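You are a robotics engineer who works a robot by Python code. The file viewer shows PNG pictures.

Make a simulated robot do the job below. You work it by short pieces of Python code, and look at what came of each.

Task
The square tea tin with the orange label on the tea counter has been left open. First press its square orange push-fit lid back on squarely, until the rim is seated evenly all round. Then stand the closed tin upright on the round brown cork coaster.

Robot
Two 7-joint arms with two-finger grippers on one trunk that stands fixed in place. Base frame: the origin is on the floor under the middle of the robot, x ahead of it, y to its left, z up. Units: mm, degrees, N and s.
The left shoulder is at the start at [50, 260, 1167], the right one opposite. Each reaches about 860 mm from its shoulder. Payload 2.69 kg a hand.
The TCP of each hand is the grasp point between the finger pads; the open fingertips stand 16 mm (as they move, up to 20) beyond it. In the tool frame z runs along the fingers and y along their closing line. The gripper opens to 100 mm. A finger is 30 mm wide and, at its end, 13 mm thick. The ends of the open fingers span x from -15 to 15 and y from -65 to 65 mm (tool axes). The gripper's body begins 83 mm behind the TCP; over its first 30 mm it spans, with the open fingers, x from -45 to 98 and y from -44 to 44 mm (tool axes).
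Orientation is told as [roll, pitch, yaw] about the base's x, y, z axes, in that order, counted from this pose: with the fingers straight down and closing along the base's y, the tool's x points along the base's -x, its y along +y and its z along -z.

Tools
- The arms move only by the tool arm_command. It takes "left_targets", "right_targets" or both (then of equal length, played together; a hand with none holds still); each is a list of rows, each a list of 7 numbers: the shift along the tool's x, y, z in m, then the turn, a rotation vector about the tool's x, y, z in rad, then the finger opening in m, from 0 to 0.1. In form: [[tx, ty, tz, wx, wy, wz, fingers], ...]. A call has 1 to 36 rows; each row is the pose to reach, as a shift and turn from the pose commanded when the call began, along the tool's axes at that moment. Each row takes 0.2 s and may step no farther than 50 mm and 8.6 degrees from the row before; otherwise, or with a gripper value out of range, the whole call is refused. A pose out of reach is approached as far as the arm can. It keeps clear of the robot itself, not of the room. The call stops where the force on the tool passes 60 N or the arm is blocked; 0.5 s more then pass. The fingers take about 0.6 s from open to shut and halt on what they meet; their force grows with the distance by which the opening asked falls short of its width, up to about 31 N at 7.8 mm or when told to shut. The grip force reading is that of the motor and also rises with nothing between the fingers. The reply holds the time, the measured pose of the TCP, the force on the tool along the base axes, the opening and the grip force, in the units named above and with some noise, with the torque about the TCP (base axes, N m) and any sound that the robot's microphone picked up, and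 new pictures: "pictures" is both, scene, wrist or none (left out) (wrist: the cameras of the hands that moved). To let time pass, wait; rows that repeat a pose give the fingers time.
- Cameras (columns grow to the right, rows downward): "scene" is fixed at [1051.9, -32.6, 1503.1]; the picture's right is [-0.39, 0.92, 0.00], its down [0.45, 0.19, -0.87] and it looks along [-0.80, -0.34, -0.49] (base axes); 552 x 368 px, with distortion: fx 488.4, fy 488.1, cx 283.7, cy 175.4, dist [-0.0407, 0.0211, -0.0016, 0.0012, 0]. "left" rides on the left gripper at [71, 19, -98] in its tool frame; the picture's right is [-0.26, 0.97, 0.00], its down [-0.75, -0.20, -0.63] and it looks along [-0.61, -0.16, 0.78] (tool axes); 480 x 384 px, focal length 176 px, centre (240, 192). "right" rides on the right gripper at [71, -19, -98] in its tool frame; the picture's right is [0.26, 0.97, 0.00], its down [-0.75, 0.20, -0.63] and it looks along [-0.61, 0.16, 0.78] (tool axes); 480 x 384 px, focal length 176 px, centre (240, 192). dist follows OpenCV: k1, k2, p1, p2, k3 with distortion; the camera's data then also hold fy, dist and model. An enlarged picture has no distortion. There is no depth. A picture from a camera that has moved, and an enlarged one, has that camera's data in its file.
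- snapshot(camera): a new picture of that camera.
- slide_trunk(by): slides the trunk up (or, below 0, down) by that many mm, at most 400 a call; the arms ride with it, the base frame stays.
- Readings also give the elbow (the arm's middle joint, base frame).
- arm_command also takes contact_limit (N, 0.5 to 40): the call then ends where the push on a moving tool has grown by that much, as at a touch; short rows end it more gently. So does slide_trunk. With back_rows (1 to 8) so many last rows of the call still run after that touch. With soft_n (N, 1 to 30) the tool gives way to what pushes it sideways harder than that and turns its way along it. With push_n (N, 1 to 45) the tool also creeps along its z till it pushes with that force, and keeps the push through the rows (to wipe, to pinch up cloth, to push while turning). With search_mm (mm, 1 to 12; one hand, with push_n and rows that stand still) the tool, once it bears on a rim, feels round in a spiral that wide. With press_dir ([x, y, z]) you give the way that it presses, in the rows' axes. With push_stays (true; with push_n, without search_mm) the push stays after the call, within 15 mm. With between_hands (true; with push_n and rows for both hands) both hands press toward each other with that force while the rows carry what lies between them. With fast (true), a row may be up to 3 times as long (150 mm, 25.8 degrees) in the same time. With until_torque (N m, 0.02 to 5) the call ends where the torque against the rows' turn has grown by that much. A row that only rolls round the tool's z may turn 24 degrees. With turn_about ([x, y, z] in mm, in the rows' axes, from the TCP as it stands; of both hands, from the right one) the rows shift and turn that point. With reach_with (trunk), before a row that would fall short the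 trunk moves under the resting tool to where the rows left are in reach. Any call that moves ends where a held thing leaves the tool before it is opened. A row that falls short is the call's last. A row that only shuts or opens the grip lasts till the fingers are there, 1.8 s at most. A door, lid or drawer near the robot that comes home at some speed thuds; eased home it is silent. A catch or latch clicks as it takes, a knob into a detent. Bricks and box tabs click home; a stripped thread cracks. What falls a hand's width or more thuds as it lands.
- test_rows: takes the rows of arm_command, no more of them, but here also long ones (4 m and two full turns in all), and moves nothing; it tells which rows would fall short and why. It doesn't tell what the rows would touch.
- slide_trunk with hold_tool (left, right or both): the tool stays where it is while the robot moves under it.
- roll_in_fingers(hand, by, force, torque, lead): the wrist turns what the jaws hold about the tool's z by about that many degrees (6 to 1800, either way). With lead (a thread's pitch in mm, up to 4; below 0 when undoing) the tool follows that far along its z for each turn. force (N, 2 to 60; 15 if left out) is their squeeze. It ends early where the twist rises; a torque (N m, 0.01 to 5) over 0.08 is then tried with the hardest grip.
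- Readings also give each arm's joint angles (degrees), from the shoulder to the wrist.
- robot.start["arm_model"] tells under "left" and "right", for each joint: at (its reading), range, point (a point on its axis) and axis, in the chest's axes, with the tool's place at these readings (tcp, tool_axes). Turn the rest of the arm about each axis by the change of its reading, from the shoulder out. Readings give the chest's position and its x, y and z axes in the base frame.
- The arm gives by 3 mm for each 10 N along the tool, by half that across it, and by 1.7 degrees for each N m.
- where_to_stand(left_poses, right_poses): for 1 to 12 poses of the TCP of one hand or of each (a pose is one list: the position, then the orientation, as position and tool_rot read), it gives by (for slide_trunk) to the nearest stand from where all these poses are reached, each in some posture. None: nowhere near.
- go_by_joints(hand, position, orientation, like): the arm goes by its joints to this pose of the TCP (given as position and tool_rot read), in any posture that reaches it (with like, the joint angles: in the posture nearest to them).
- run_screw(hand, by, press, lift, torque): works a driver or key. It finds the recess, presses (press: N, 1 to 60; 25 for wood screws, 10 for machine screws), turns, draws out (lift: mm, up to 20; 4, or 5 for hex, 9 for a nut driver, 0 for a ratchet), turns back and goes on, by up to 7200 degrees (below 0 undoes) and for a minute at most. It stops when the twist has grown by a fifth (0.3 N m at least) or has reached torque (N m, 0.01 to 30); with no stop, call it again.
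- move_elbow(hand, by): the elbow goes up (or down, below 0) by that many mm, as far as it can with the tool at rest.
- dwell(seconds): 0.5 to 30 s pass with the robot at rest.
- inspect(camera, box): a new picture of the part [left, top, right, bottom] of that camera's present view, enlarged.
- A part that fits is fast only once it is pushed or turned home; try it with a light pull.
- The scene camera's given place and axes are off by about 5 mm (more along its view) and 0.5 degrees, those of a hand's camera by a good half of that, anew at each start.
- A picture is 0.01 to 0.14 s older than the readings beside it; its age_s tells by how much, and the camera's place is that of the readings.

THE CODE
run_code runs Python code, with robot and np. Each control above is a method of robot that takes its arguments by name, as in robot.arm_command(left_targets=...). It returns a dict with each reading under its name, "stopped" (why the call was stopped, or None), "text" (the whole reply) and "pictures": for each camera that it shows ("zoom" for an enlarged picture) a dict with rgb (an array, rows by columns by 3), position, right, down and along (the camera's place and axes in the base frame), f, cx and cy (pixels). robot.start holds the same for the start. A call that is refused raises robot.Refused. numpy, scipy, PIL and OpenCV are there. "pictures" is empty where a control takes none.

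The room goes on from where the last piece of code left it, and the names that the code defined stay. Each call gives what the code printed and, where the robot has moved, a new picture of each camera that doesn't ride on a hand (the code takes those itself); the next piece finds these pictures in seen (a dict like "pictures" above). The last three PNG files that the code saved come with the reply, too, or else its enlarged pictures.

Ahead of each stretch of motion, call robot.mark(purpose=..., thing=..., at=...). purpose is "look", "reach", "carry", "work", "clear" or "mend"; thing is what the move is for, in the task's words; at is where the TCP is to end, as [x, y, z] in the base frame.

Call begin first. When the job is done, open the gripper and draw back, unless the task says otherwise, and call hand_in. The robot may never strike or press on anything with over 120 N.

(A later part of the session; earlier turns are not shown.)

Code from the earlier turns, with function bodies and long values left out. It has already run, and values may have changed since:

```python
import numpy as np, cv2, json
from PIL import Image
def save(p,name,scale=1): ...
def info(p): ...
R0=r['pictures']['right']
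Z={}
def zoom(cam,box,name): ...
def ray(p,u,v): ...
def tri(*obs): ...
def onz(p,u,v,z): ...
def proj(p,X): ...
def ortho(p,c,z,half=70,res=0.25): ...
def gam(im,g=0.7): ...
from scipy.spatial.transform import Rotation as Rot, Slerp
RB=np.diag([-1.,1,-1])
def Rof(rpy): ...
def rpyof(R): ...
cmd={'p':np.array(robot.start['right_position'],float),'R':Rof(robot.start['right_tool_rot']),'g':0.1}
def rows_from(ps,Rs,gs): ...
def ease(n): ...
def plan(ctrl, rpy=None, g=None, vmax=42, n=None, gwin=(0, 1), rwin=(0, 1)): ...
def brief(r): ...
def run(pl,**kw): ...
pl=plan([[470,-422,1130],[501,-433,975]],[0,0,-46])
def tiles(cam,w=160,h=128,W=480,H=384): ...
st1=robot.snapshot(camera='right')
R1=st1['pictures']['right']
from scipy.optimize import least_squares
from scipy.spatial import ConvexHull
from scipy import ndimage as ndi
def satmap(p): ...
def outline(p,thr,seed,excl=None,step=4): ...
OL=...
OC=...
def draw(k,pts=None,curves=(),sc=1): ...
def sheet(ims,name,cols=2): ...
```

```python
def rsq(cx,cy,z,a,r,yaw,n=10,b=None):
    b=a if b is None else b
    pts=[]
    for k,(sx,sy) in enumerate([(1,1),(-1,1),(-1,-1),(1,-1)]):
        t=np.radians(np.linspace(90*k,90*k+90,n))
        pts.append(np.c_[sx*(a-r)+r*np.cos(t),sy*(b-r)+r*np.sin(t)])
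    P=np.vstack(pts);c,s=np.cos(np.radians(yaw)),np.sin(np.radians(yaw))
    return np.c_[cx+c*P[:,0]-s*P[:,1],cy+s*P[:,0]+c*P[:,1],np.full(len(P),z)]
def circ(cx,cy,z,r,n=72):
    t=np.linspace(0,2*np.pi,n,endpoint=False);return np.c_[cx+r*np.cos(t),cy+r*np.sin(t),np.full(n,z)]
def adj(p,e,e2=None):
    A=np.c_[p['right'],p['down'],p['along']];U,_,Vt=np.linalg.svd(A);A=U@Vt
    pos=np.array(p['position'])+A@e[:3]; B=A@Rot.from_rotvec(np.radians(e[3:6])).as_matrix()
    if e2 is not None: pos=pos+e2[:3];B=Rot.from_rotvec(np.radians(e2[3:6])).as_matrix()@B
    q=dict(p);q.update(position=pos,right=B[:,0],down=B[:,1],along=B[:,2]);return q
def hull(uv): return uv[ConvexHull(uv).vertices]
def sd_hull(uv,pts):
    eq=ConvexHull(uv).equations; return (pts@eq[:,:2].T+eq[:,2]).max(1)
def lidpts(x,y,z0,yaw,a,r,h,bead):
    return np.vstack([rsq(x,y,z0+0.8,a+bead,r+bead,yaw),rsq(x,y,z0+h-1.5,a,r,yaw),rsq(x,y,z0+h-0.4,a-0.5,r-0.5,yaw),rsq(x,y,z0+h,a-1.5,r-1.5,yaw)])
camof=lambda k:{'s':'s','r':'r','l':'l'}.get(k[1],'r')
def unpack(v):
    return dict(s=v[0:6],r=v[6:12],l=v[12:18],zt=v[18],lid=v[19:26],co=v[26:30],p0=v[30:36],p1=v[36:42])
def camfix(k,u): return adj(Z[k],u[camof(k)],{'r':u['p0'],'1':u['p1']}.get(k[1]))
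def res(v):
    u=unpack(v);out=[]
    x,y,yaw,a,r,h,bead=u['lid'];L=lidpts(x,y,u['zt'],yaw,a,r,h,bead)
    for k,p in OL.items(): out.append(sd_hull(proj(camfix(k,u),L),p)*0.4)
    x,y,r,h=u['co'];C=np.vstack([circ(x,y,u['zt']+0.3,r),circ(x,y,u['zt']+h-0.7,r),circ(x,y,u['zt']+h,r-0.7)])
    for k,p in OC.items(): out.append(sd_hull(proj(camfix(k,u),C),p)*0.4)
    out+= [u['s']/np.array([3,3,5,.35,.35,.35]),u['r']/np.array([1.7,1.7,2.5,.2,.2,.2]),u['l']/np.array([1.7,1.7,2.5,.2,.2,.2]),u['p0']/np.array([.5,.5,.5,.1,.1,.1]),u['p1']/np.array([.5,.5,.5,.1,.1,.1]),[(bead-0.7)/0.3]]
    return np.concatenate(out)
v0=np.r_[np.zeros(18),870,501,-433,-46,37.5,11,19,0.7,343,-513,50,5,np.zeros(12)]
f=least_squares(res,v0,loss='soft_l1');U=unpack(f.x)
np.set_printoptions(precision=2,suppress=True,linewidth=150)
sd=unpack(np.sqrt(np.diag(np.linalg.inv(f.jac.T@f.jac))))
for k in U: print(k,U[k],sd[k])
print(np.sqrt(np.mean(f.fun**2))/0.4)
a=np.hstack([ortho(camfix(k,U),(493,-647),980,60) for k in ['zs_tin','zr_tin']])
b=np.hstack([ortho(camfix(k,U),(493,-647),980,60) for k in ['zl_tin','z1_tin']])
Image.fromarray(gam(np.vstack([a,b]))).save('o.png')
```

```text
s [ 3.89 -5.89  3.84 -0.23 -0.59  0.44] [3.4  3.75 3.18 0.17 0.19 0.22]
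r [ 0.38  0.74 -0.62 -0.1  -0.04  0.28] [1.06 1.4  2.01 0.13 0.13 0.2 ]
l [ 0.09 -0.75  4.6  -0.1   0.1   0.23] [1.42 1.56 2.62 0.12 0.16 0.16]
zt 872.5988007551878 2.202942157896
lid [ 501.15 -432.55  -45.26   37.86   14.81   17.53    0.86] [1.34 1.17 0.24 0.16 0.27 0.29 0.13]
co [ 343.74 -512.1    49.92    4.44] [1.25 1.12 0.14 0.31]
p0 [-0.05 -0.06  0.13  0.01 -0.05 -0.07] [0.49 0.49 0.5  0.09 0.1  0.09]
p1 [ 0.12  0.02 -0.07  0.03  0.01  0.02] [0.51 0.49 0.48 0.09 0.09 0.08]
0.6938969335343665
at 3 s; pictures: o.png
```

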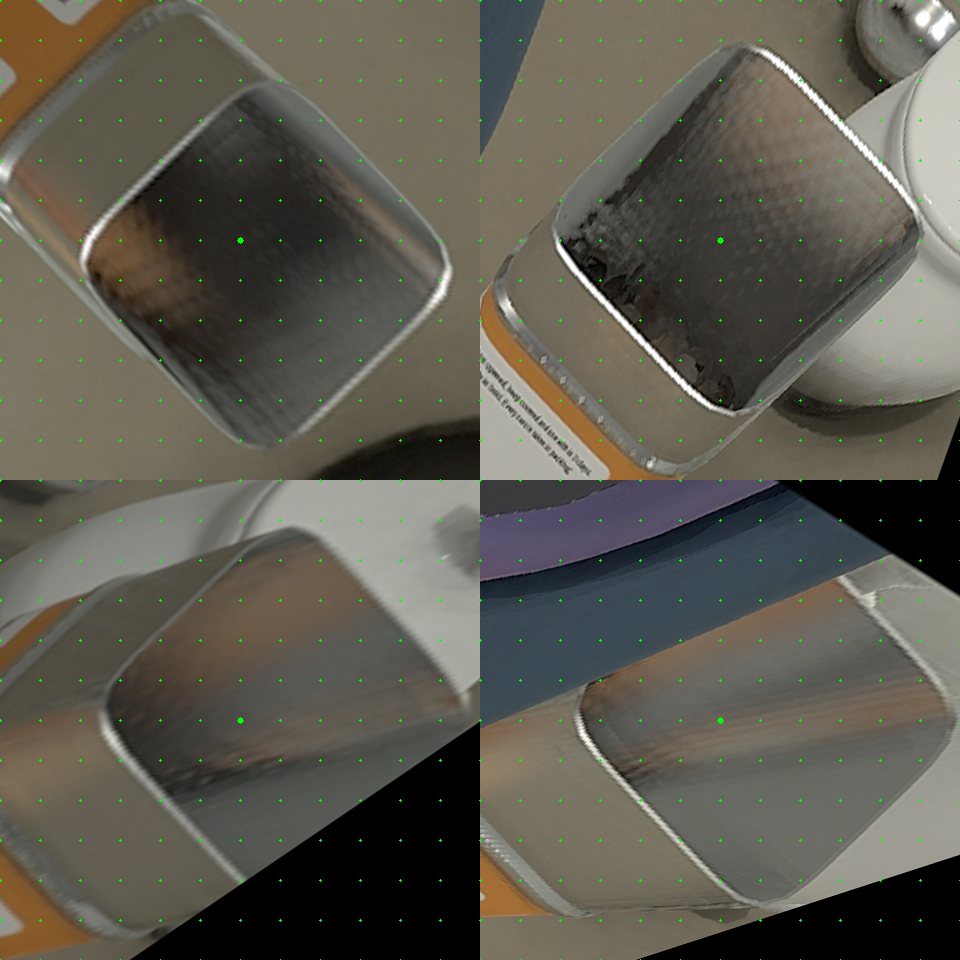

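```python
def o2px(k,pts,c=(493,-647),z=980,half=60,res_=0.25,off=(0,0)):
    pts=np.array(pts,float)-off;n=2*half/res_
    X=np.c_[c[0]-(pts[:,1]-n/2)*res_,c[1]-(pts[:,0]-n/2)*res_,np.full(len(pts),z)]
    return proj(camfix(k,U),X)
OT={'zs_tin':o2px('zs_tin',[(85,255),(110,216),(160,166),(210,116),(262,83),(330,119),(380,172),(430,228),(449,272),(420,317),(370,368),(320,418),(268,446),(200,402),(150,350),(105,300)]),
'zr_tin':o2px('zr_tin',[(557,235),(590,281),(640,333),(690,386),(737,413),(800,372),(850,322),(900,272),(920,225),(890,178),(840,124),(790,71),(745,44),(690,72),(640,121),(590,171)],off=(480,0)),
'zl_tin':o2px('zl_tin',[(104,715),(130,762),(180,816),(230,870),(150,645),(200,596),(245,552),(293,529),(350,567),(400,620),(445,668)],off=(0,480)),
'z1_tin':o2px('z1_tin',[(579,718),(610,768),(660,821),(710,874),(765,903),(830,866),(880,817),(930,769),(953,720),(925,671),(880,622),(845,585)],off=(480,480))}
def sd_rsq(P,x,y,a,r,yaw):
    c,s=np.cos(np.radians(yaw)),np.sin(np.radians(yaw));d=P[:,:2]-[x,y]
    q=np.abs(np.c_[c*d[:,0]+s*d[:,1],-s*d[:,0]+c*d[:,1]])-(a-r)
    return np.linalg.norm(np.maximum(q,0),axis=1)+np.minimum(q.max(1),0)-r
def res2(v):
    u=unpack(v);x,y,z,yaw,a,r=v[42:48];T=rsq(x,y,z,a,r,yaw)
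    return np.concatenate([res(v)]+[sd_hull(proj(camfix(k,u),T),p)*1.0 for k,p in OT.items()])
f2=least_squares(res2,np.r_[f.x,492,-645,985,-46,36.5,13],loss='soft_l1');U2=unpack(f2.x)
sdv=np.sqrt(np.diag(np.linalg.inv(f2.jac.T@f2.jac)));sd=unpack(sdv)
for k in U2: print(k,U2[k],sd[k])
TIN=f2.x[42:48];print('tin',TIN,sdv[42:48],f2.fun[-55:])
x,y,z,yaw,a,r=TIN
sheet([draw(k,OT[k],[proj(camfix(k,U2),rsq(x,y,z,a,r,yaw)),proj(camfix(k,U2),rsq(x,y,U2['zt']+1,a+1.8,r+1.8,yaw)),proj(camfix(k,U2),rsq(x,y,z-17,a+1.8,r+1.8,yaw))]) for k in OT],'a.png')
```

```text
s [ 5.34 -3.61  4.59 -0.14 -0.64  0.53] [3.32 2.56 2.67 0.1  0.18 0.15]
r [ 0.61 -0.33 -1.09 -0.25 -0.02  0.3 ] [1.05 1.22 1.97 0.11 0.13 0.19]
l [0.15 0.21 3.74 0.01 0.18 0.3 ] [1.42 1.38 2.55 0.09 0.16 0.16]
zt 872.049431907617 2.0962199006906537
lid [ 501.11 -432.19  -45.28   38.01   14.93   17.35    0.84] [1.31 1.19 0.24 0.14 0.26 0.26 0.13]
co [ 343.39 -511.79   50.      4.32] [1.18 1.1  0.14 0.29]
p0 [-0.11 -0.09  0.08  0.02 -0.01 -0.1 ] [0.51 0.5  0.48 0.09 0.09 0.1 ]
p1 [ 0.13  0.05 -0.06 -0.01 -0.02  0.04] [0.51 0.49 0.48 0.08 0.09 0.09]
tin [ 491.43 -647.94  984.03  -46.22   35.87   13.3 ] [1.44 1.25 2.11 0.5  0.15 0.61] [ 0.29 -0.18  0.22  0.63 -0.18  0.41  0.1  -1.31 -0.02 -0.07  0.47  0.81 -0.05 -0.29 -0.22 -1.37 -0.31 -0.72 -0.7  -0.4   0.76  0.42 -0.6  -1.6
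 -0.7  -0.42  0.12  0.39  0.74  0.83  0.43 -0.39 -0.64 -0.27  0.09  0.45 -0.81 -0.28  0.14  0.79  0.47  0.33  0.15  0.64  0.74  1.03  1.34 -0.31
  0.98  0.73  0.87 -0.48 -1.04 -0.62 -0.49]
at 3 s; pictures: a.png
```

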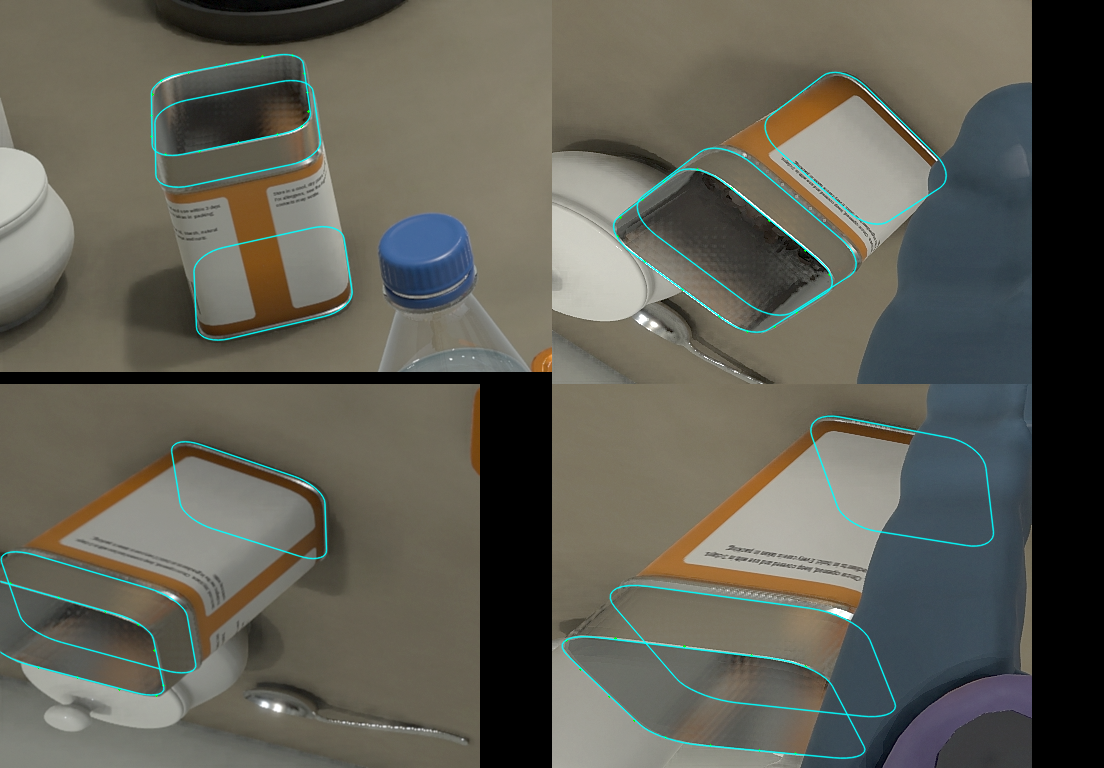

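```python
s15,c15,s39,c39=np.sin(np.radians(15)),np.cos(np.radians(15)),np.sin(np.radians(39)),np.cos(np.radians(39))
CT=np.c_[[s15,c15,0],[-c39*c15,c39*s15,-s39],[-s39*c15,s39*s15,c39]]; CP=np.array([71.,-19,-98])
def tcp_cam(p):
    A=np.c_[p['right'],p['down'],p['along']];U_,_,Vt=np.linalg.svd(A);R=(U_@Vt)@CT.T
    return np.array(p['position'])-R@CP,R
for p in (R0,R1):
    t,R=tcp_cam(p);print(t,rpyof(R))
robot.mark(purpose='reach',thing='square orange lid',at=[501,-432,893])
rr=run(plan([[501.1,-431.5,903]],[0,0,-45.3],g=0.094,n=6),pictures='wrist')
t,R=tcp_cam(rr['pictures']['right']);print(t,rpyof(R))
R2=robot.snapshot(camera='right')['pictures']['right'];t,R=tcp_cam(R2);print(t,rpyof(R));save(R2,'r2.png',2)
zoom('scene',[160,255,252,330],'s2_lid')
```

```text
[ 276.15 -350.1  1223.73] [ 0.02 -0.02 -0.03]
[ 500.93 -434.56  976.22] [  0.17   0.03 -46.2 ]
{'stopped': None, 'time_s': 5.0, 'right_position': [501.4, -430.4, 904.3], 'right_tool_rot': [0.0, 0.3, -45.6], 'right_contact_force': [0.1, -1.6, 0.1], 'right_wrist_torque': [0.0, 0.03, -0.03], 'right_gripper_width': 93.9, 'right_finger_force': 0.0, 'right_joint angles': [-53.3, 132.5, 21.7, 90.5, -60.3, 54.2, -116.2], 'right_elbow': [243.1, -495.6, 1288.0], 'chest position': [-0.0, 1.2, 1165.6]}
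["right joints allow a turn about the tool's z of: [300.0, -60.0]"]
[ 501.44 -432.65  903.76] [  0.04   0.13 -45.62]
[ 501.44 -432.65  903.76] [  0.04   0.13 -45.62]
s2_lid (372, 552, 3) {'position': array([1051.9,  -32.6, 1503.1]), 'right': array([-0.39,  0.92,  0.  ]), 'down': array([ 0.45,  0.19, -0.87]), 'along': array([-0.8 , -0.34, -0.49]), 'f': 2384.4, 'cx': 658.2, 'cy': -389.9, 'age_s': 0.041}
at 5 s; pictures: scene, r2.png, s2_lid.png
```

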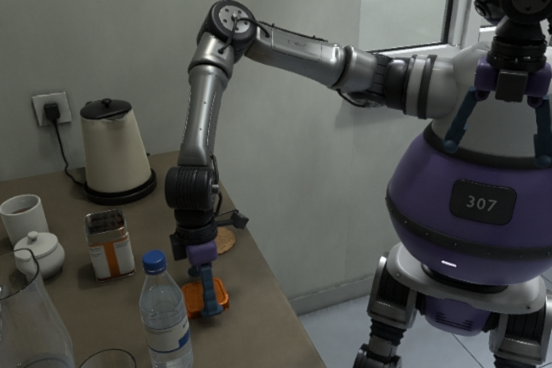

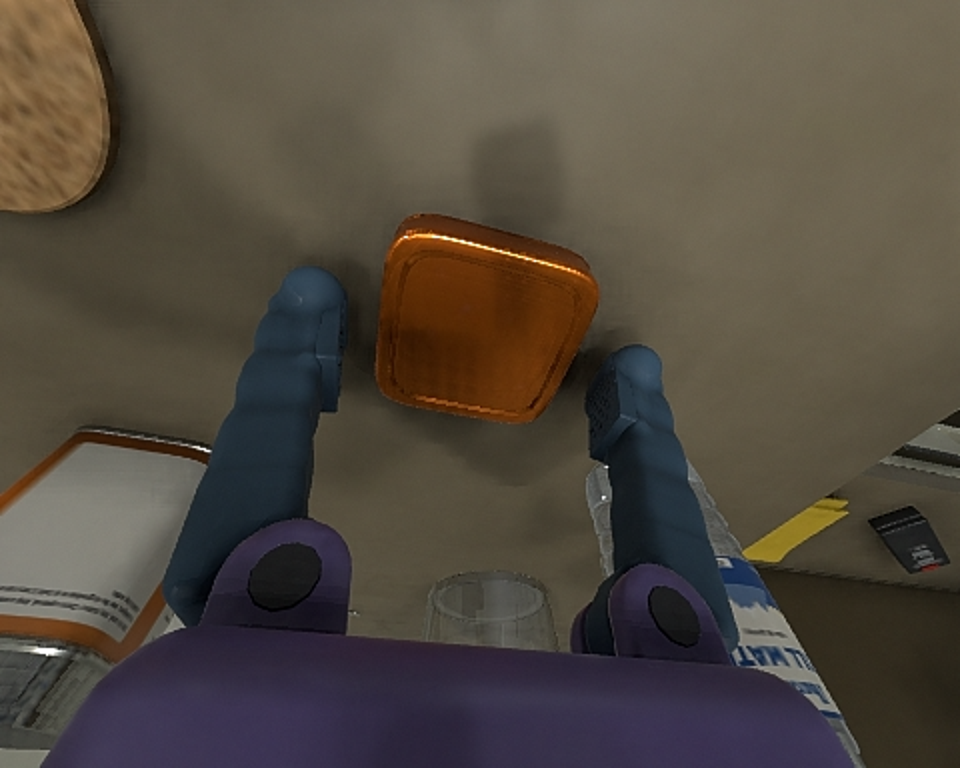

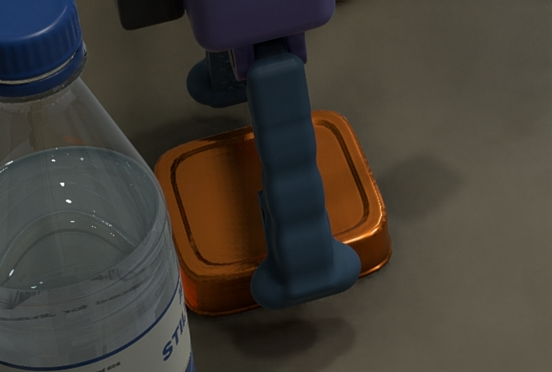

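```python
zoom('right',[140,95,345,240],'z2_lid')
zoom('right',[0,0,130,110],'z2_co')
OL['z2_lid']=outline(Z['z2_lid'],0.42,(240,160))
OC['z2_co']=outline(Z['z2_co'],0.25,(60,200))
def camfix(k,u): return adj(Z[k],u[camof(k)],{'r':u['p0'],'1':u['p1']}.get(k[1]))
f3=least_squares(res2,f2.x,loss='soft_l1');U3=unpack(f3.x)
sdv=np.sqrt(np.diag(np.linalg.inv(f3.jac.T@f3.jac)));sd=unpack(sdv)
for k in U3: print(k,U3[k],sd[k])
print(f3.x[42:48])
x,y,yaw,a,r_,h,bead=U3['lid']
t,R=tcp_cam(R2)
fing=[np.array([[sx*15,sy*yy,16] for sx,yy in [(-1,47),(1,47),(1,60),(-1,60)]])@R.T+t for sy in(-1,1)]
c=camfix('z2_lid',U3);cs=adj(Z['s2_lid'],U3['s'])
sheet([draw('z2_lid',OL['z2_lid'],[hull(proj(c,lidpts(x,y,U3['zt'],yaw,a,r_,h,bead)))]+[proj(c,q) for q in fing],2),draw('s2_lid',None,[proj(cs,q) for q in fing]+[hull(proj(cs,lidpts(x,y,U3['zt'],yaw,a,r_,h,bead)))],2)],'a.png',1)
```

```text
z2_lid (384, 480, 3) {'position': array([ 438.3, -395.4, 1001.9]), 'right': array([0.51, 0.86, 0.  ]), 'down': array([ 0.67, -0.4 ,  0.63]), 'along': array([ 0.54, -0.32, -0.78]), 'f': 411.0, 'cx': 234.1, 'cy': 249.4, 'age_s': 0.021}
z2_co (384, 480, 3) {'position': array([ 438.3, -395.4, 1001.9]), 'right': array([0.51, 0.86, 0.  ]), 'down': array([ 0.67, -0.4 ,  0.63]), 'along': array([ 0.54, -0.32, -0.78]), 'f': 612.8, 'cx': 837.8, 'cy': 670.3, 'age_s': 0.021}
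s [ 5.13 -3.44  3.29 -0.15 -0.64  0.53] [3.29 2.5  2.31 0.09 0.18 0.14]
r [ 0.22 -0.32 -1.26 -0.21 -0.03  0.37] [0.98 1.19 1.95 0.1  0.12 0.17]
l [0.37 0.08 3.67 0.01 0.19 0.31] [1.35 1.36 2.54 0.09 0.15 0.15]
zt 871.120289237508 1.9777400920047683
lid [ 501.39 -432.78  -45.29   38.15   15.05   17.31    0.78] [1.13 1.07 0.22 0.11 0.23 0.24 0.11]
co [ 343.36 -512.52   50.12    4.29] [1.01 0.95 0.11 0.26]
p0 [-0.09 -0.11  0.13  0.01 -0.02 -0.06] [0.5  0.5  0.5  0.08 0.08 0.07]
p1 [ 0.5  -0.26 -0.67 -0.04 -0.06  0.09] [0.32 0.25 0.24 0.08 0.08 0.05]
[ 491.66 -648.97  983.3   -46.23   35.93   13.32]
at 5 s; pictures: z2_lid.png, z2_co.png, a.png
```

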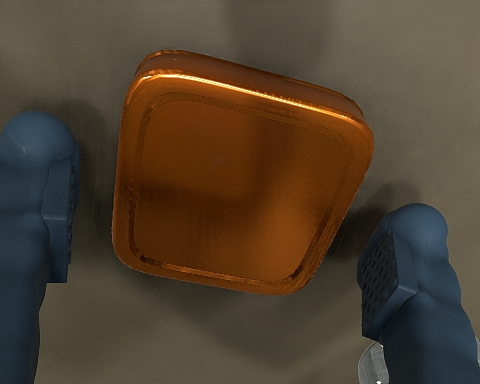

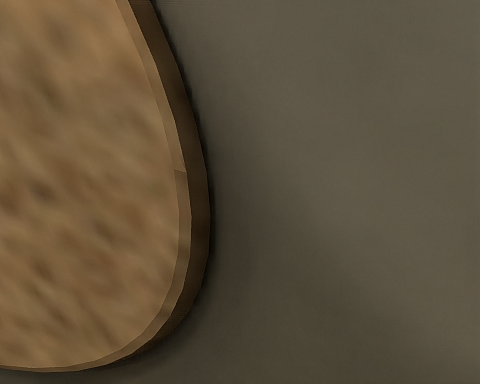

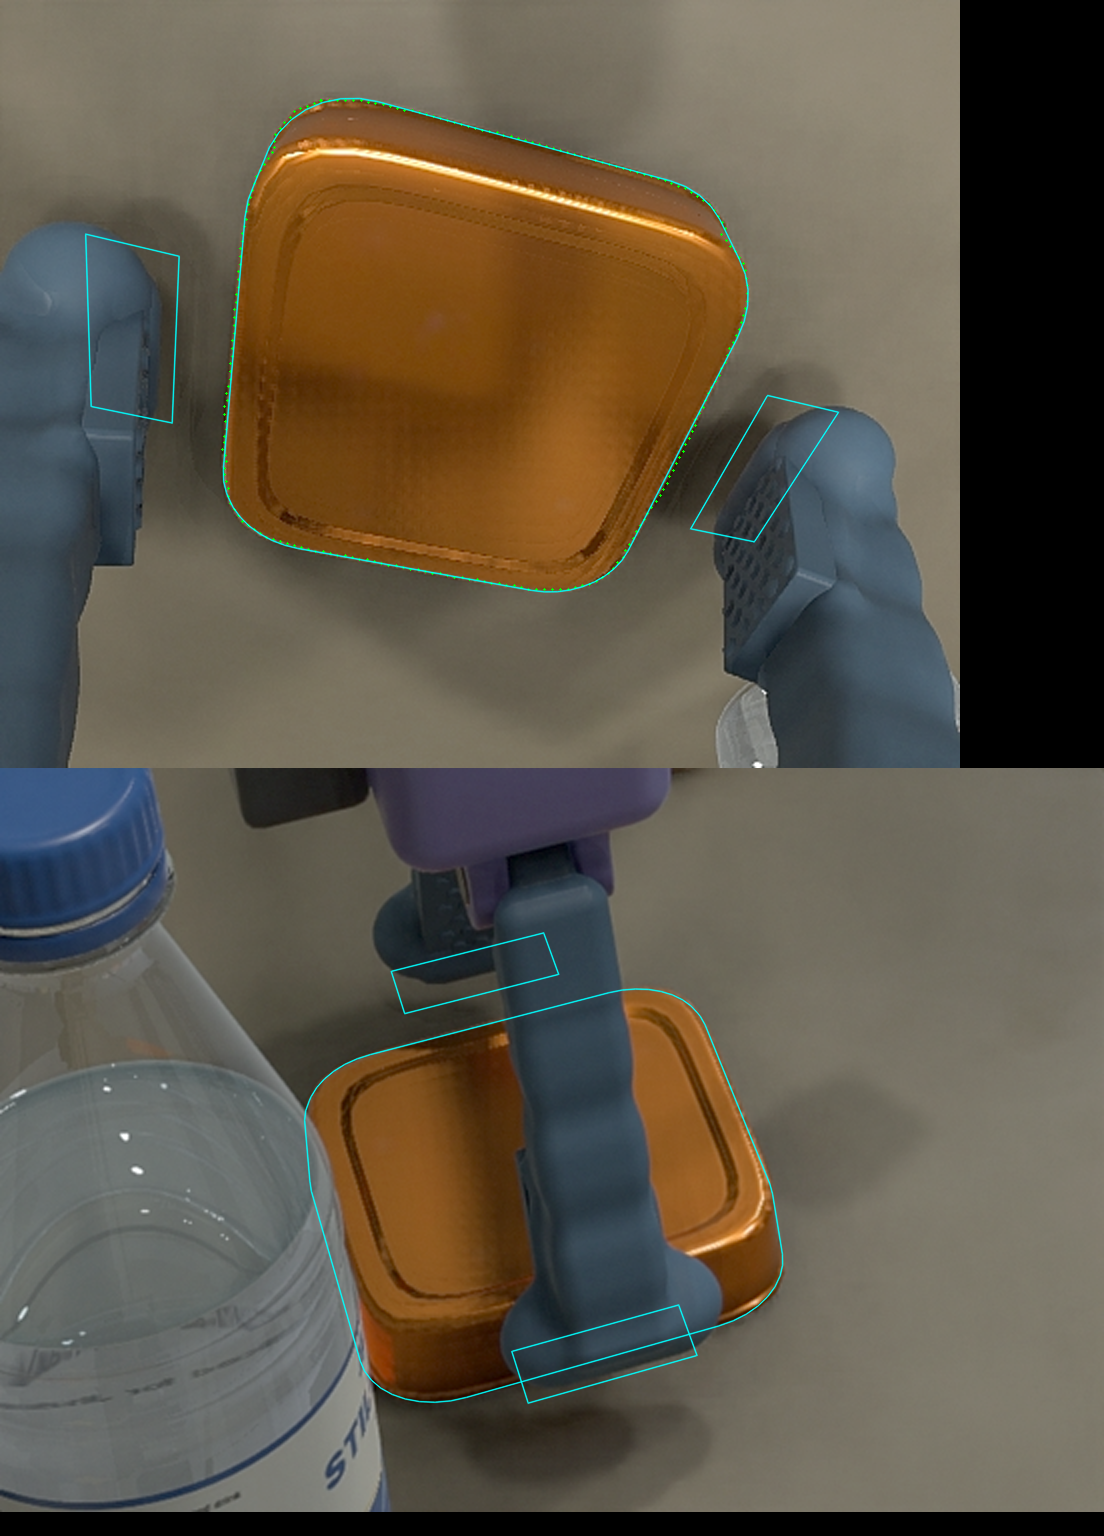

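```python
rr=run(plan([cmd['p']+[0,0,-11.6]],None,g=0.088,n=3),contact_limit=6)
if rr['stopped'] is None:
    rr=run(([cmd['p']],[cmd['R']],[0.068]),pictures='wrist')
R3=robot.snapshot(camera='right')['pictures']['right'];t,R=tcp_cam(R3);print(t,rpyof(R))
zoom('right',[140,100,345,245],'z3_lid')
zoom('scene',[160,255,252,330],'s3_lid')
```

```text
{'stopped': None, 'time_s': 5.9, 'right_position': [501.5, -432.1, 893.8], 'right_tool_rot': [-0.1, 0.3, -45.6], 'right_contact_force': [0.3, -0.7, -0.3], 'right_wrist_torque': [-0.02, 0.04, -0.01], 'right_gripper_width': 87.7, 'right_finger_force': 0.1, 'right_joint angles': [-54.9, 132.7, 21.8, 90.0, -60.5, 53.0, -116.2], 'right_elbow': [246.9, -497.0, 1283.0], 'chest position': [-0.0, 1.2, 1165.6]}
["right joints allow a turn about the tool's z of: [300.0, -60.0]"]
{'stopped': None, 'time_s': 6.5, 'right_position': [501.5, -432.0, 893.7], 'right_tool_rot': [-0.1, 0.3, -45.6], 'right_contact_force': [0.6, 1.0, 0.2], 'right_mean force': [0.03, 0.14, 0.22], 'right_wrist_torque': [-0.01, 0.02, -0.02], 'right_gripper_width': 81.5, 'right_finger_force': 30.8, 'right_joint angles': [-54.9, 132.7, 21.8, 90.0, -60.5, 53.0, -116.2], 'right_elbow': [246.9, -497.0, 1283.0], 'chest position': [-0.1, 1.2, 1165.6]}
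["right joints allow a turn about the tool's z of: [300.0, -60.0]"]
[ 501.96 -434.39  894.62] [  0.05   0.08 -45.7 ]
z3_lid (384, 480, 3) {'position': array([ 438.8, -397. ,  992.7]), 'right': array([0.51, 0.86, 0.  ]), 'down': array([ 0.67, -0.4 ,  0.63]), 'along': array([ 0.54, -0.32, -0.78]), 'f': 411.0, 'cx': 234.1, 'cy': 237.7, 'age_s': 0.019}
s3_lid (372, 552, 3) {'position': array([1051.9,  -32.6, 1503.1]), 'right': array([-0.39,  0.92,  0.  ]), 'down': array([ 0.45,  0.19, -0.87]), 'along': array([-0.8 , -0.34, -0.49]), 'f': 2384.4, 'cx': 658.2, 'cy': -389.9, 'age_s': 0.039}
at 7 s; pictures: scene, z3_lid.png, s3_lid.png
```

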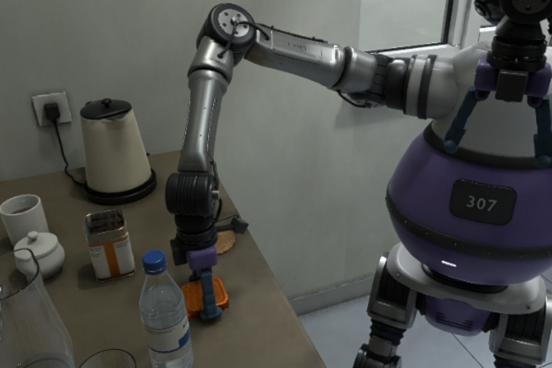

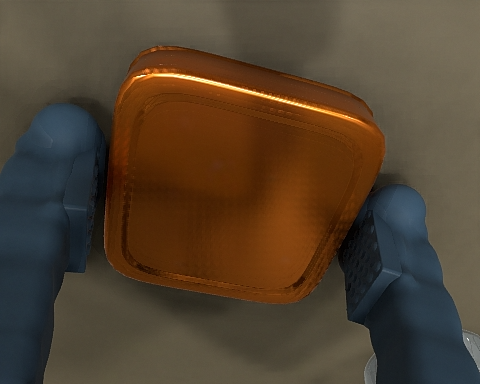

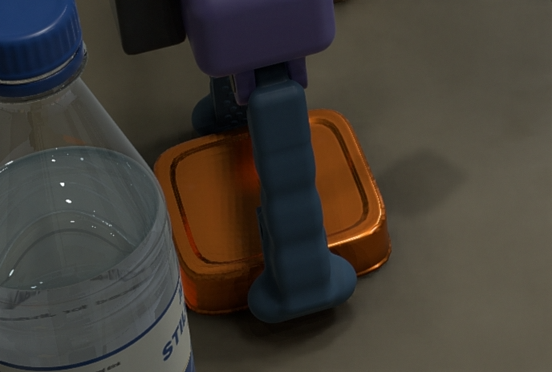

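```python
OL3=outline(Z['z3_lid'],0.42,(240,160))
LIDG=U3['lid'][3:].copy()
def toolcam(p,e):
    q=dict(p);q.update(position=CP,right=CT[:,0],down=CT[:,1],along=CT[:,2]);return adj(q,e)
def lid_in_tool(w,geom=None):
    a,r_,h,bead=LIDG if geom is None else geom
    P=lidpts(0,0,0,0,a,r_,h,bead)
    return (Rot.from_rotvec(np.radians(w[3:6])).as_matrix()@RB@P.T).T+w[:3]
def fit_inhand(k,pts,w0):
    c=toolcam(Z[k],U3['r'])
    f=least_squares(lambda w:sd_hull(proj(c,lid_in_tool(w)),pts),w0,loss='soft_l1')
    print('lid bottom centre in tool',f.x,'rms',np.sqrt(np.mean(f.fun**2)),np.sqrt(np.diag(np.linalg.inv(f.jac.T@f.jac))));return f.x,c
W3,c=fit_inhand('z3_lid',OL3,[0,0,22,0,0,0])
p1=robot.inspect(camera='right',box=[150,135,230,199])['pictures']['zoom']
p2=robot.inspect(camera='right',box=[255,155,335,225])['pictures']['zoom']
sheet([gam(p1['rgb'],0.55),gam(p2['rgb'],0.55),draw('z3_lid',OL3,[hull(proj(c,lid_in_tool(W3)))])],'a.png')
```

```text
lid bottom centre in tool [ 0.61 -0.39 21.47 -0.11  0.21 -0.25] rms 0.8937970231330203 [0.06 0.05 0.11 0.22 0.19 0.12]
at 7 s; pictures: a.png
```

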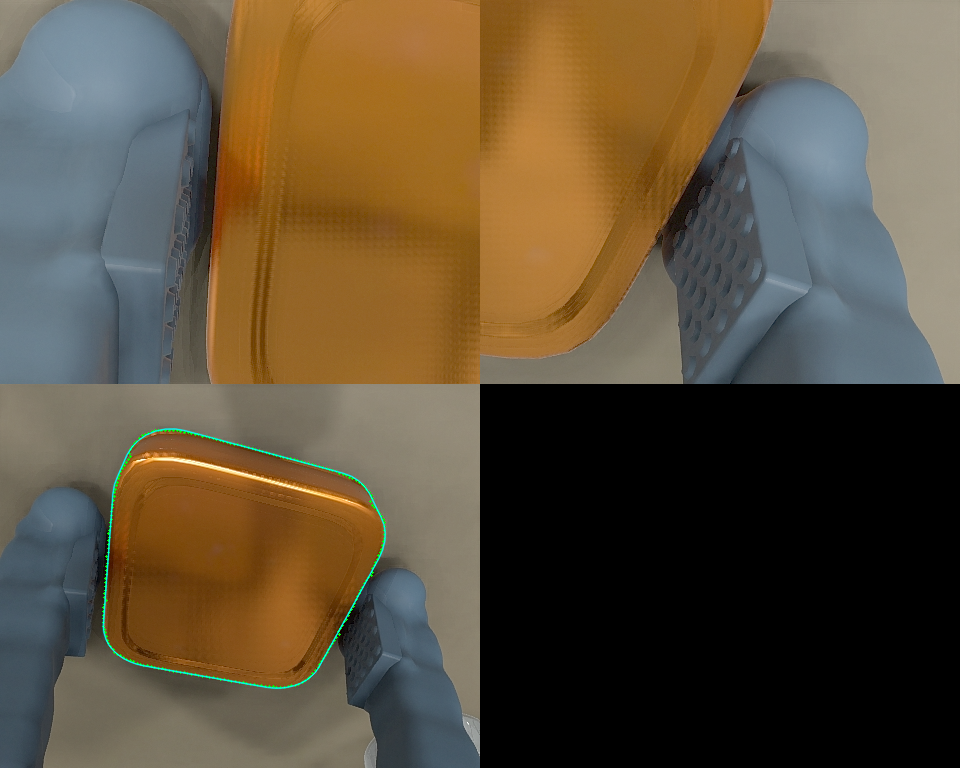

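```python
robot.mark(purpose='carry',thing='square orange lid',at=[492,-648,1005])
pl=plan([[501,-432,1040],[492,-600,1085],[491.5,-647.5,1054]],[0,0,-46.2],vmax=36)
print(len(pl[0]))
rr=run(pl,pictures='wrist')
R4=robot.snapshot(camera='right')['pictures']['right'];t,R=tcp_cam(R4);print(t,rpyof(R));save(R4,'r4.png',2)
zoom('right',[140,90,345,245],'z4_lid')
zoom('scene',[50,160,170,290],'s4_tin')
```

```text
14
{'stopped': None, 'time_s': 9.7, 'right_position': [491.1, -647.3, 1055.3], 'right_tool_rot': [0.2, -0.1, -45.9], 'right_contact_force': [-0.5, 0.5, -0.7], 'right_wrist_torque': [-0.01, -0.02, -0.02], 'right_gripper_width': 81.5, 'right_finger_force': 30.6, 'right_joint angles': [-43.6, 123.4, 20.8, 55.5, -54.7, 82.4, -152.3], 'right_elbow': [193.9, -534.3, 1291.5], 'chest position': [-0.1, 1.3, 1165.6]}
["right joints allow a turn about the tool's z of: [340.0, -20.0]"]
[ 491.91 -649.59 1054.73] [  0.09  -0.24 -46.11]
z4_lid (384, 480, 3) {'position': array([ 428.6, -611.4, 1152.4]), 'right': array([0.52, 0.86, 0.  ]), 'down': array([ 0.66, -0.4 ,  0.63]), 'along': array([ 0.54, -0.33, -0.77]), 'f': 411.0, 'cx': 234.1, 'cy': 249.4, 'age_s': 0.042}
s4_tin (372, 552, 3) {'position': array([1051.9,  -32.6, 1503.1]), 'right': array([-0.39,  0.92,  0.  ]), 'down': array([ 0.45,  0.19, -0.87]), 'along': array([-0.8 , -0.34, -0.49]), 'f': 1380.6, 'cx': 771.7, 'cy': 43.5, 'age_s': 0.096}
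at 10 s; pictures: scene, r4.png, z4_lid.png, s4_tin.png
```

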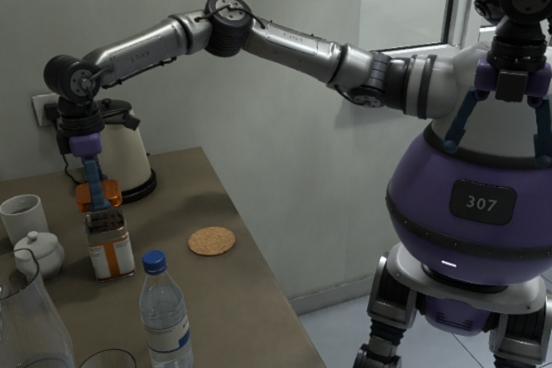

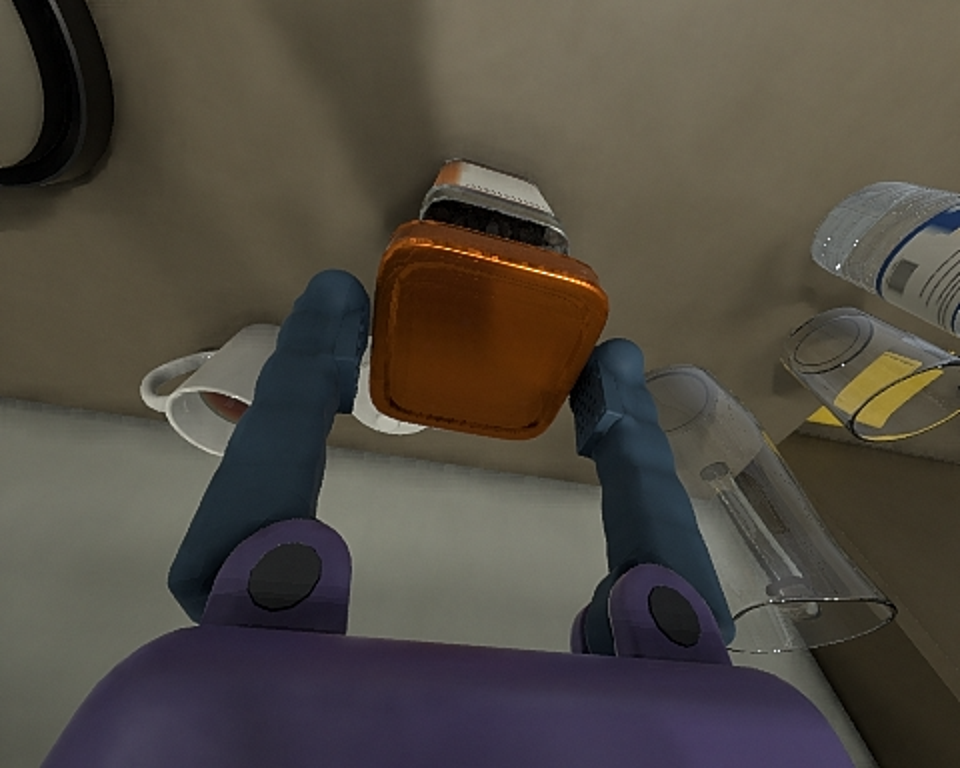

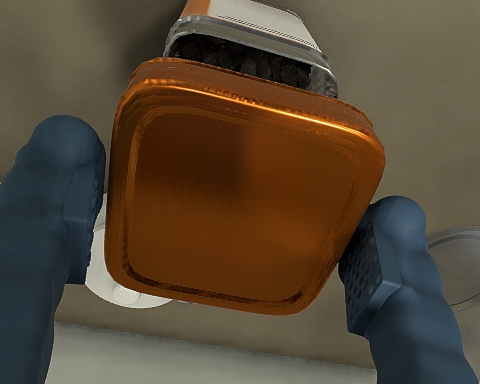

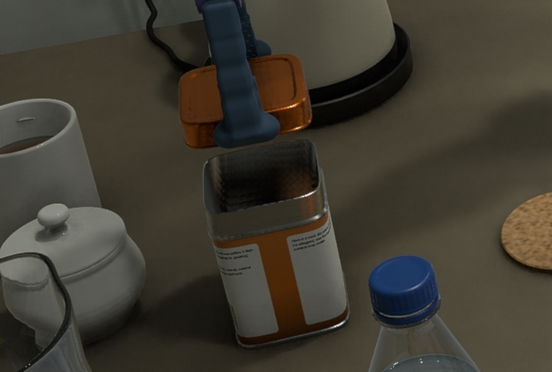

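```python
zoom('right',[202,72,292,140],'z4_tin')
zoom('scene',[60,172,152,234],'s4_top')
OL4=outline(Z['z4_lid'],0.45,(240,180),lambda c:c[:,1]<52)
W4,c=fit_inhand('z4_lid',OL4,W3)
TIN=f3.x[42:48].copy();x,y,z,yaw,a,r_=TIN
c4=adj(Z['z4_tin'],U3['r']);cs=adj(Z['s4_top'],U3['s'])
t,R=tcp_cam(R4);LW=lid_in_tool(W4)@R.T+t
print('lid bottom centre',R@W4[:3]+t,'lid rpy',rpyof(R@Rot.from_rotvec(np.radians(W4[3:])).as_matrix()),'tin',TIN)
sheet([draw('z4_tin',None,[],2),draw('z4_tin',None,[proj(c4,rsq(x,y,z,a,r_,yaw)),proj(c4,rsq(x,y,U3['zt']+1,a+1.8,r_+1.8,yaw)),hull(proj(c4,LW))],2)],'a.png',1)
sheet([draw('s4_top',None,[proj(cs,rsq(x,y,z,a,r_,yaw)),hull(proj(cs,LW))],2)],'b.png',1)
```

```text
z4_tin (384, 480, 3) {'position': array([ 428.6, -611.4, 1152.4]), 'right': array([0.52, 0.86, 0.  ]), 'down': array([ 0.66, -0.4 ,  0.63]), 'along': array([ 0.54, -0.33, -0.77]), 'f': 936.3, 'cx': 202.7, 'cy': 650.7, 'age_s': 0.042}
s4_top (372, 552, 3) {'position': array([1051.9,  -32.6, 1503.1]), 'right': array([-0.39,  0.92,  0.  ]), 'down': array([ 0.45,  0.19, -0.87]), 'along': array([-0.8 , -0.34, -0.49]), 'f': 2873.4, 'cx': 1329.8, 'cy': 21.2, 'age_s': 0.096}
lid bottom centre in tool [ 0.42 -0.24 21.94 -0.2  -0.14 -0.08] rms 0.8809085587075223 [0.06 0.04 0.1  0.21 0.18 0.12]
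lid bottom centre [ 491.53 -649.49 1032.78] lid rpy [  0.28  -0.38 -46.03] tin [ 491.66 -648.97  983.3   -46.23   35.93   13.32]
at 10 s; pictures: s4_top.png, a.png, b.png
```

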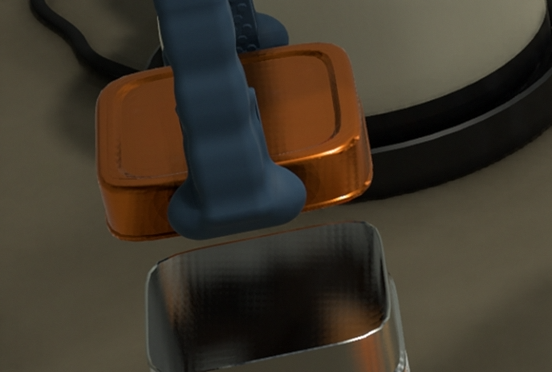

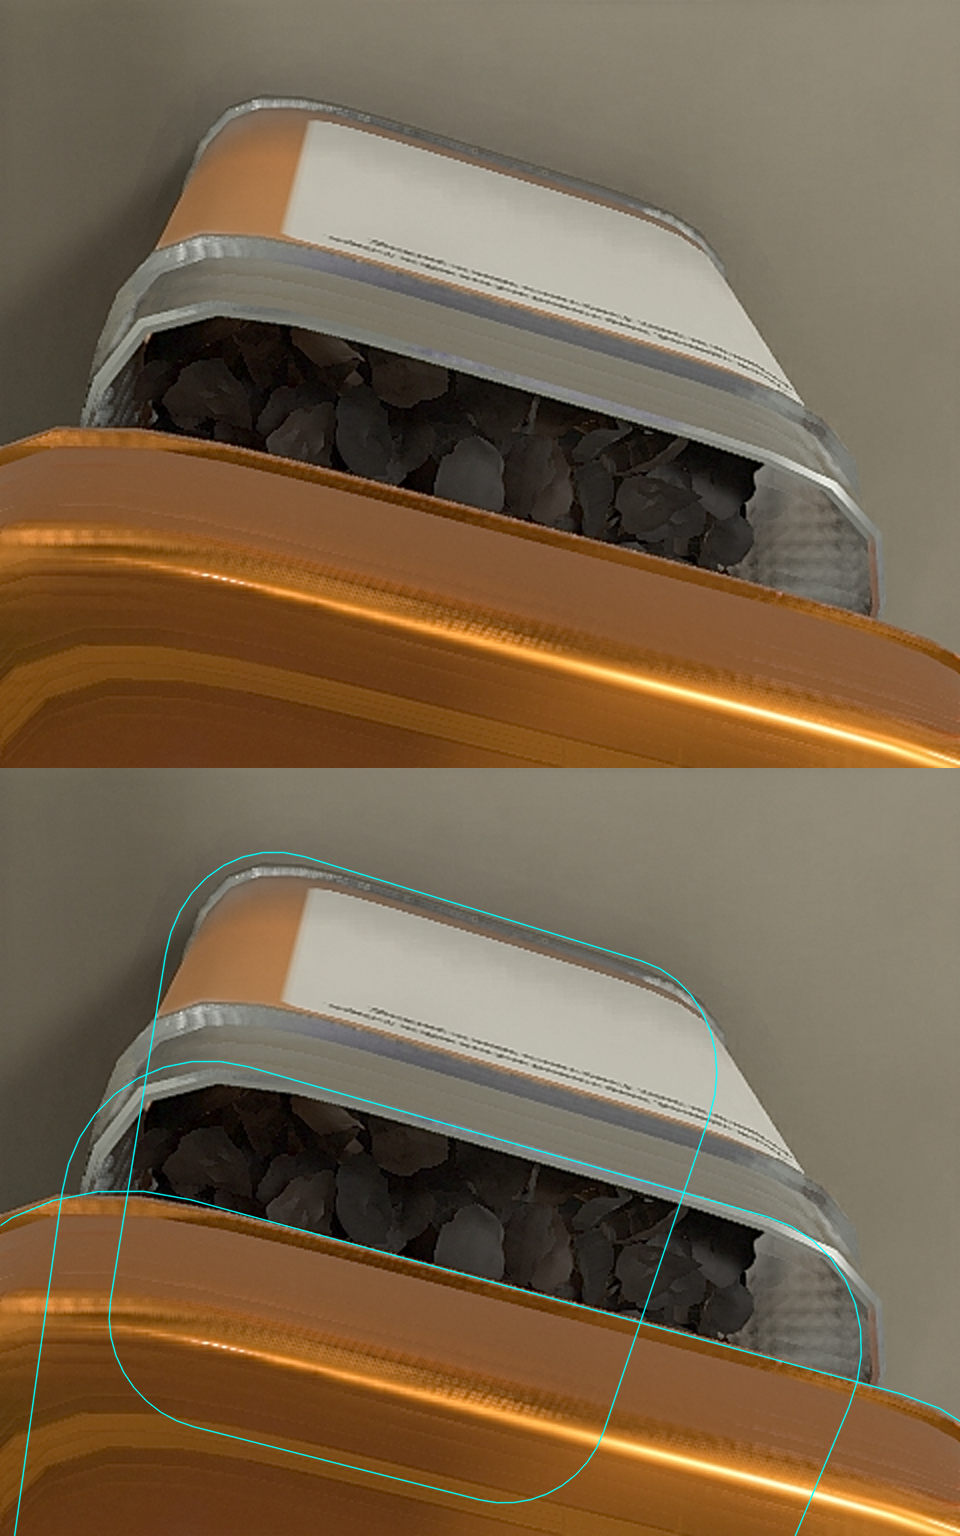

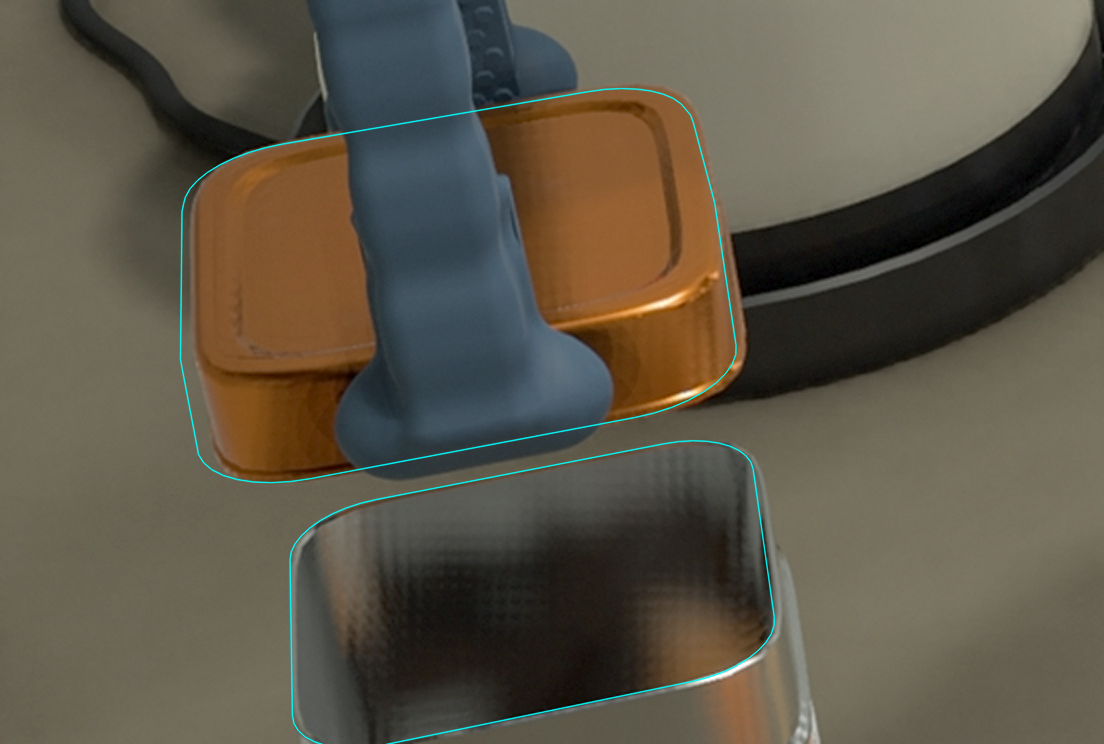

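```python
P4=np.array([(87,415),(93,392),(118,357),(143,326),(180,316),(215,308),(300,322),(430,355),(600,402),(770,452),(805,470),(835,487),(857,513),(877,540),(880,590)])/2
def rsq3(x,y,z,a,r,yaw): return rsq(x,y,z,a,r,yaw,n=4)
for free in (0,1):
    g=least_squares(lambda w:np.r_[sd_hull(proj(c4,rsq3(w[0],w[1],w[2],35.93,w[4],w[3])),P4),(w[2]-983.3)/(5 if free else .01),(w[4]-13.3)/.5],[491.6,-649,983.3,-46.2,13.3],loss='soft_l1')
    print(g.x,np.sqrt(np.mean(g.fun**2)),'tin-lid xy',g.x[:2]-(R@W4[:3]+t)[:2],'in tool',R.T@(g.x[:3]-t))
    if not free: G4=g.x.copy()
# scene check: both outlines in one picture
PS=np.array([(294,700),(294,600),(297,555),(330,521),(400,497),(550,468),(680,442),(745,448),(761,475),(770,560),(779,625),(765,655),(700,680),(560,710),(430,737)])/2
PL=np.array([(192,215),(193,300),(196,350),(213,450),(240,475),(300,478),(660,411),(725,387),(746,350),(738,280),(715,160),(700,105),(660,86),(590,90),(280,146),(220,172)])/2
Lc=R@W4[:3]+t
gl=least_squares(lambda w:sd_hull(proj(cs,LW+np.r_[w,0]),PL),[0,0],loss='soft_l1')
gt=least_squares(lambda w:sd_hull(proj(cs,rsq3(w[0],w[1],983.3,35.93,13.3,w[2])),PS),[491.6,-649,-46],loss='soft_l1')
print('scene lid',Lc[:2]+gl.x,np.sqrt(np.mean(gl.fun**2)),'scene tin',gt.x,np.sqrt(np.mean(gt.fun**2)),'tin-lid',gt.x[:2]-Lc[:2]-gl.x)
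sheet([draw('z4_tin',P4,[proj(c4,rsq3(G4[0],G4[1],G4[2],35.93,G4[4],G4[3])),proj(c4,rsq3(G4[0],G4[1],U3['zt']+1,37.7,G4[4]+1.8,G4[3]))],2)],'a.png',1)
```

```text
[ 493.2  -647.9   983.3   -45.87   12.79] 1.7726072393258985 tin-lid xy [1.67 1.59] in tool [ 0.61  1.99 71.43]
[ 492.69 -647.68  985.86  -45.73   13.4 ] 1.5561140141690613 tin-lid xy [1.16 1.82] in tool [ 1.12  1.78 68.86]
scene lid [ 490.16 -648.25] 0.9354262231733838 scene tin [ 491.47 -648.11  -46.35] 1.0826247156579647 tin-lid [1.31 0.14]
at 10 s; pictures: a.png
```

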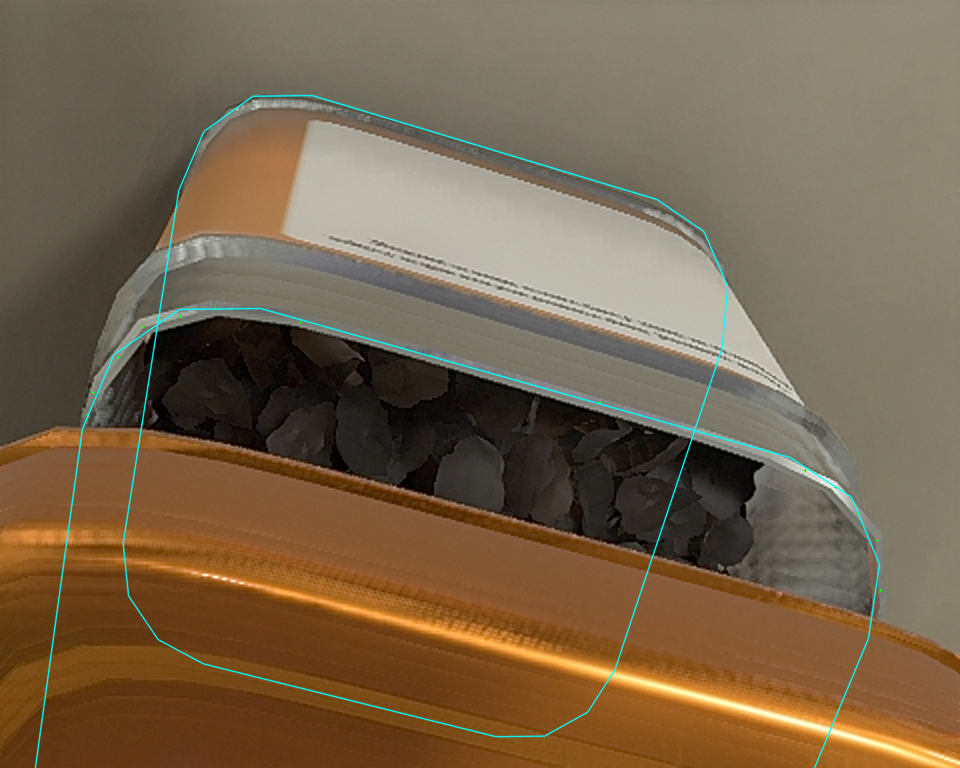

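```python
rr=run(plan([cmd['p']+[1.4,1.3,-20],cmd['p']+[1.4,1.3,-44]],[-0.15,0.2,-46.15],n=5),pictures='wrist')
R5=robot.snapshot(camera='right')['pictures']['right'];t,R=tcp_cam(R5);print(t,rpyof(R))
zoom('right',[192,85,312,160],'z5_tin')
zoom('scene',[62,192,154,254],'s5_top')
c5=adj(Z['z5_tin'],U3['r']);cs=adj(Z['s5_top'],U3['s'])
LW=lid_in_tool(W4)@R.T+t;Lc=R@W4[:3]+t;print('lid',Lc)
sheet([draw('z5_tin',None,[proj(c5,rsq3(Lc[0],Lc[1],966,37.7,14.6,-46)),proj(c5,rsq3(Lc[0],Lc[1],872,37.7,14.6,-46))],2)],'a.png',1)
sheet([draw('s5_top',None,[],2)],'b.png',1)
```

```text
{'stopped': None, 'time_s': 11.2, 'right_position': [494.1, -646.2, 1011.6], 'right_tool_rot': [-0.3, 0.0, -46.0], 'right_contact_force': [0.6, -0.7, 0.3], 'right_wrist_torque': [-0.05, 0.02, -0.01], 'right_gripper_width': 81.5, 'right_finger_force': 31.2, 'right_joint angles': [-48.2, 122.6, 20.8, 56.9, -54.4, 77.4, -151.8], 'right_elbow': [199.9, -533.5, 1274.3], 'chest position': [-0.2, 1.2, 1165.6]}
["right joints allow a turn about the tool's z of: [340.0, -20.0]"]
[ 493.12 -647.89 1010.49] [ -0.28   0.02 -46.01]
z5_tin (384, 480, 3) {'position': array([ 430.5, -609.7, 1108.6]), 'right': array([ 0.52,  0.86, -0.  ]), 'down': array([ 0.67, -0.4 ,  0.63]), 'along': array([ 0.54, -0.33, -0.78]), 'f': 702.2, 'cx': 192.0, 'cy': 470.0, 'age_s': 0.044}
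s5_top (372, 552, 3) {'position': array([1051.9,  -32.6, 1503.1]), 'right': array([-0.39,  0.92,  0.  ]), 'down': array([ 0.45,  0.19, -0.87]), 'along': array([-0.8 , -0.34, -0.49]), 'f': 2873.4, 'cx': 1318.2, 'cy': -97.5, 'age_s': 0.064}
lid [ 492.57 -647.83  988.54]
at 11 s; pictures: scene, s5_top.png, a.png, b.png
```

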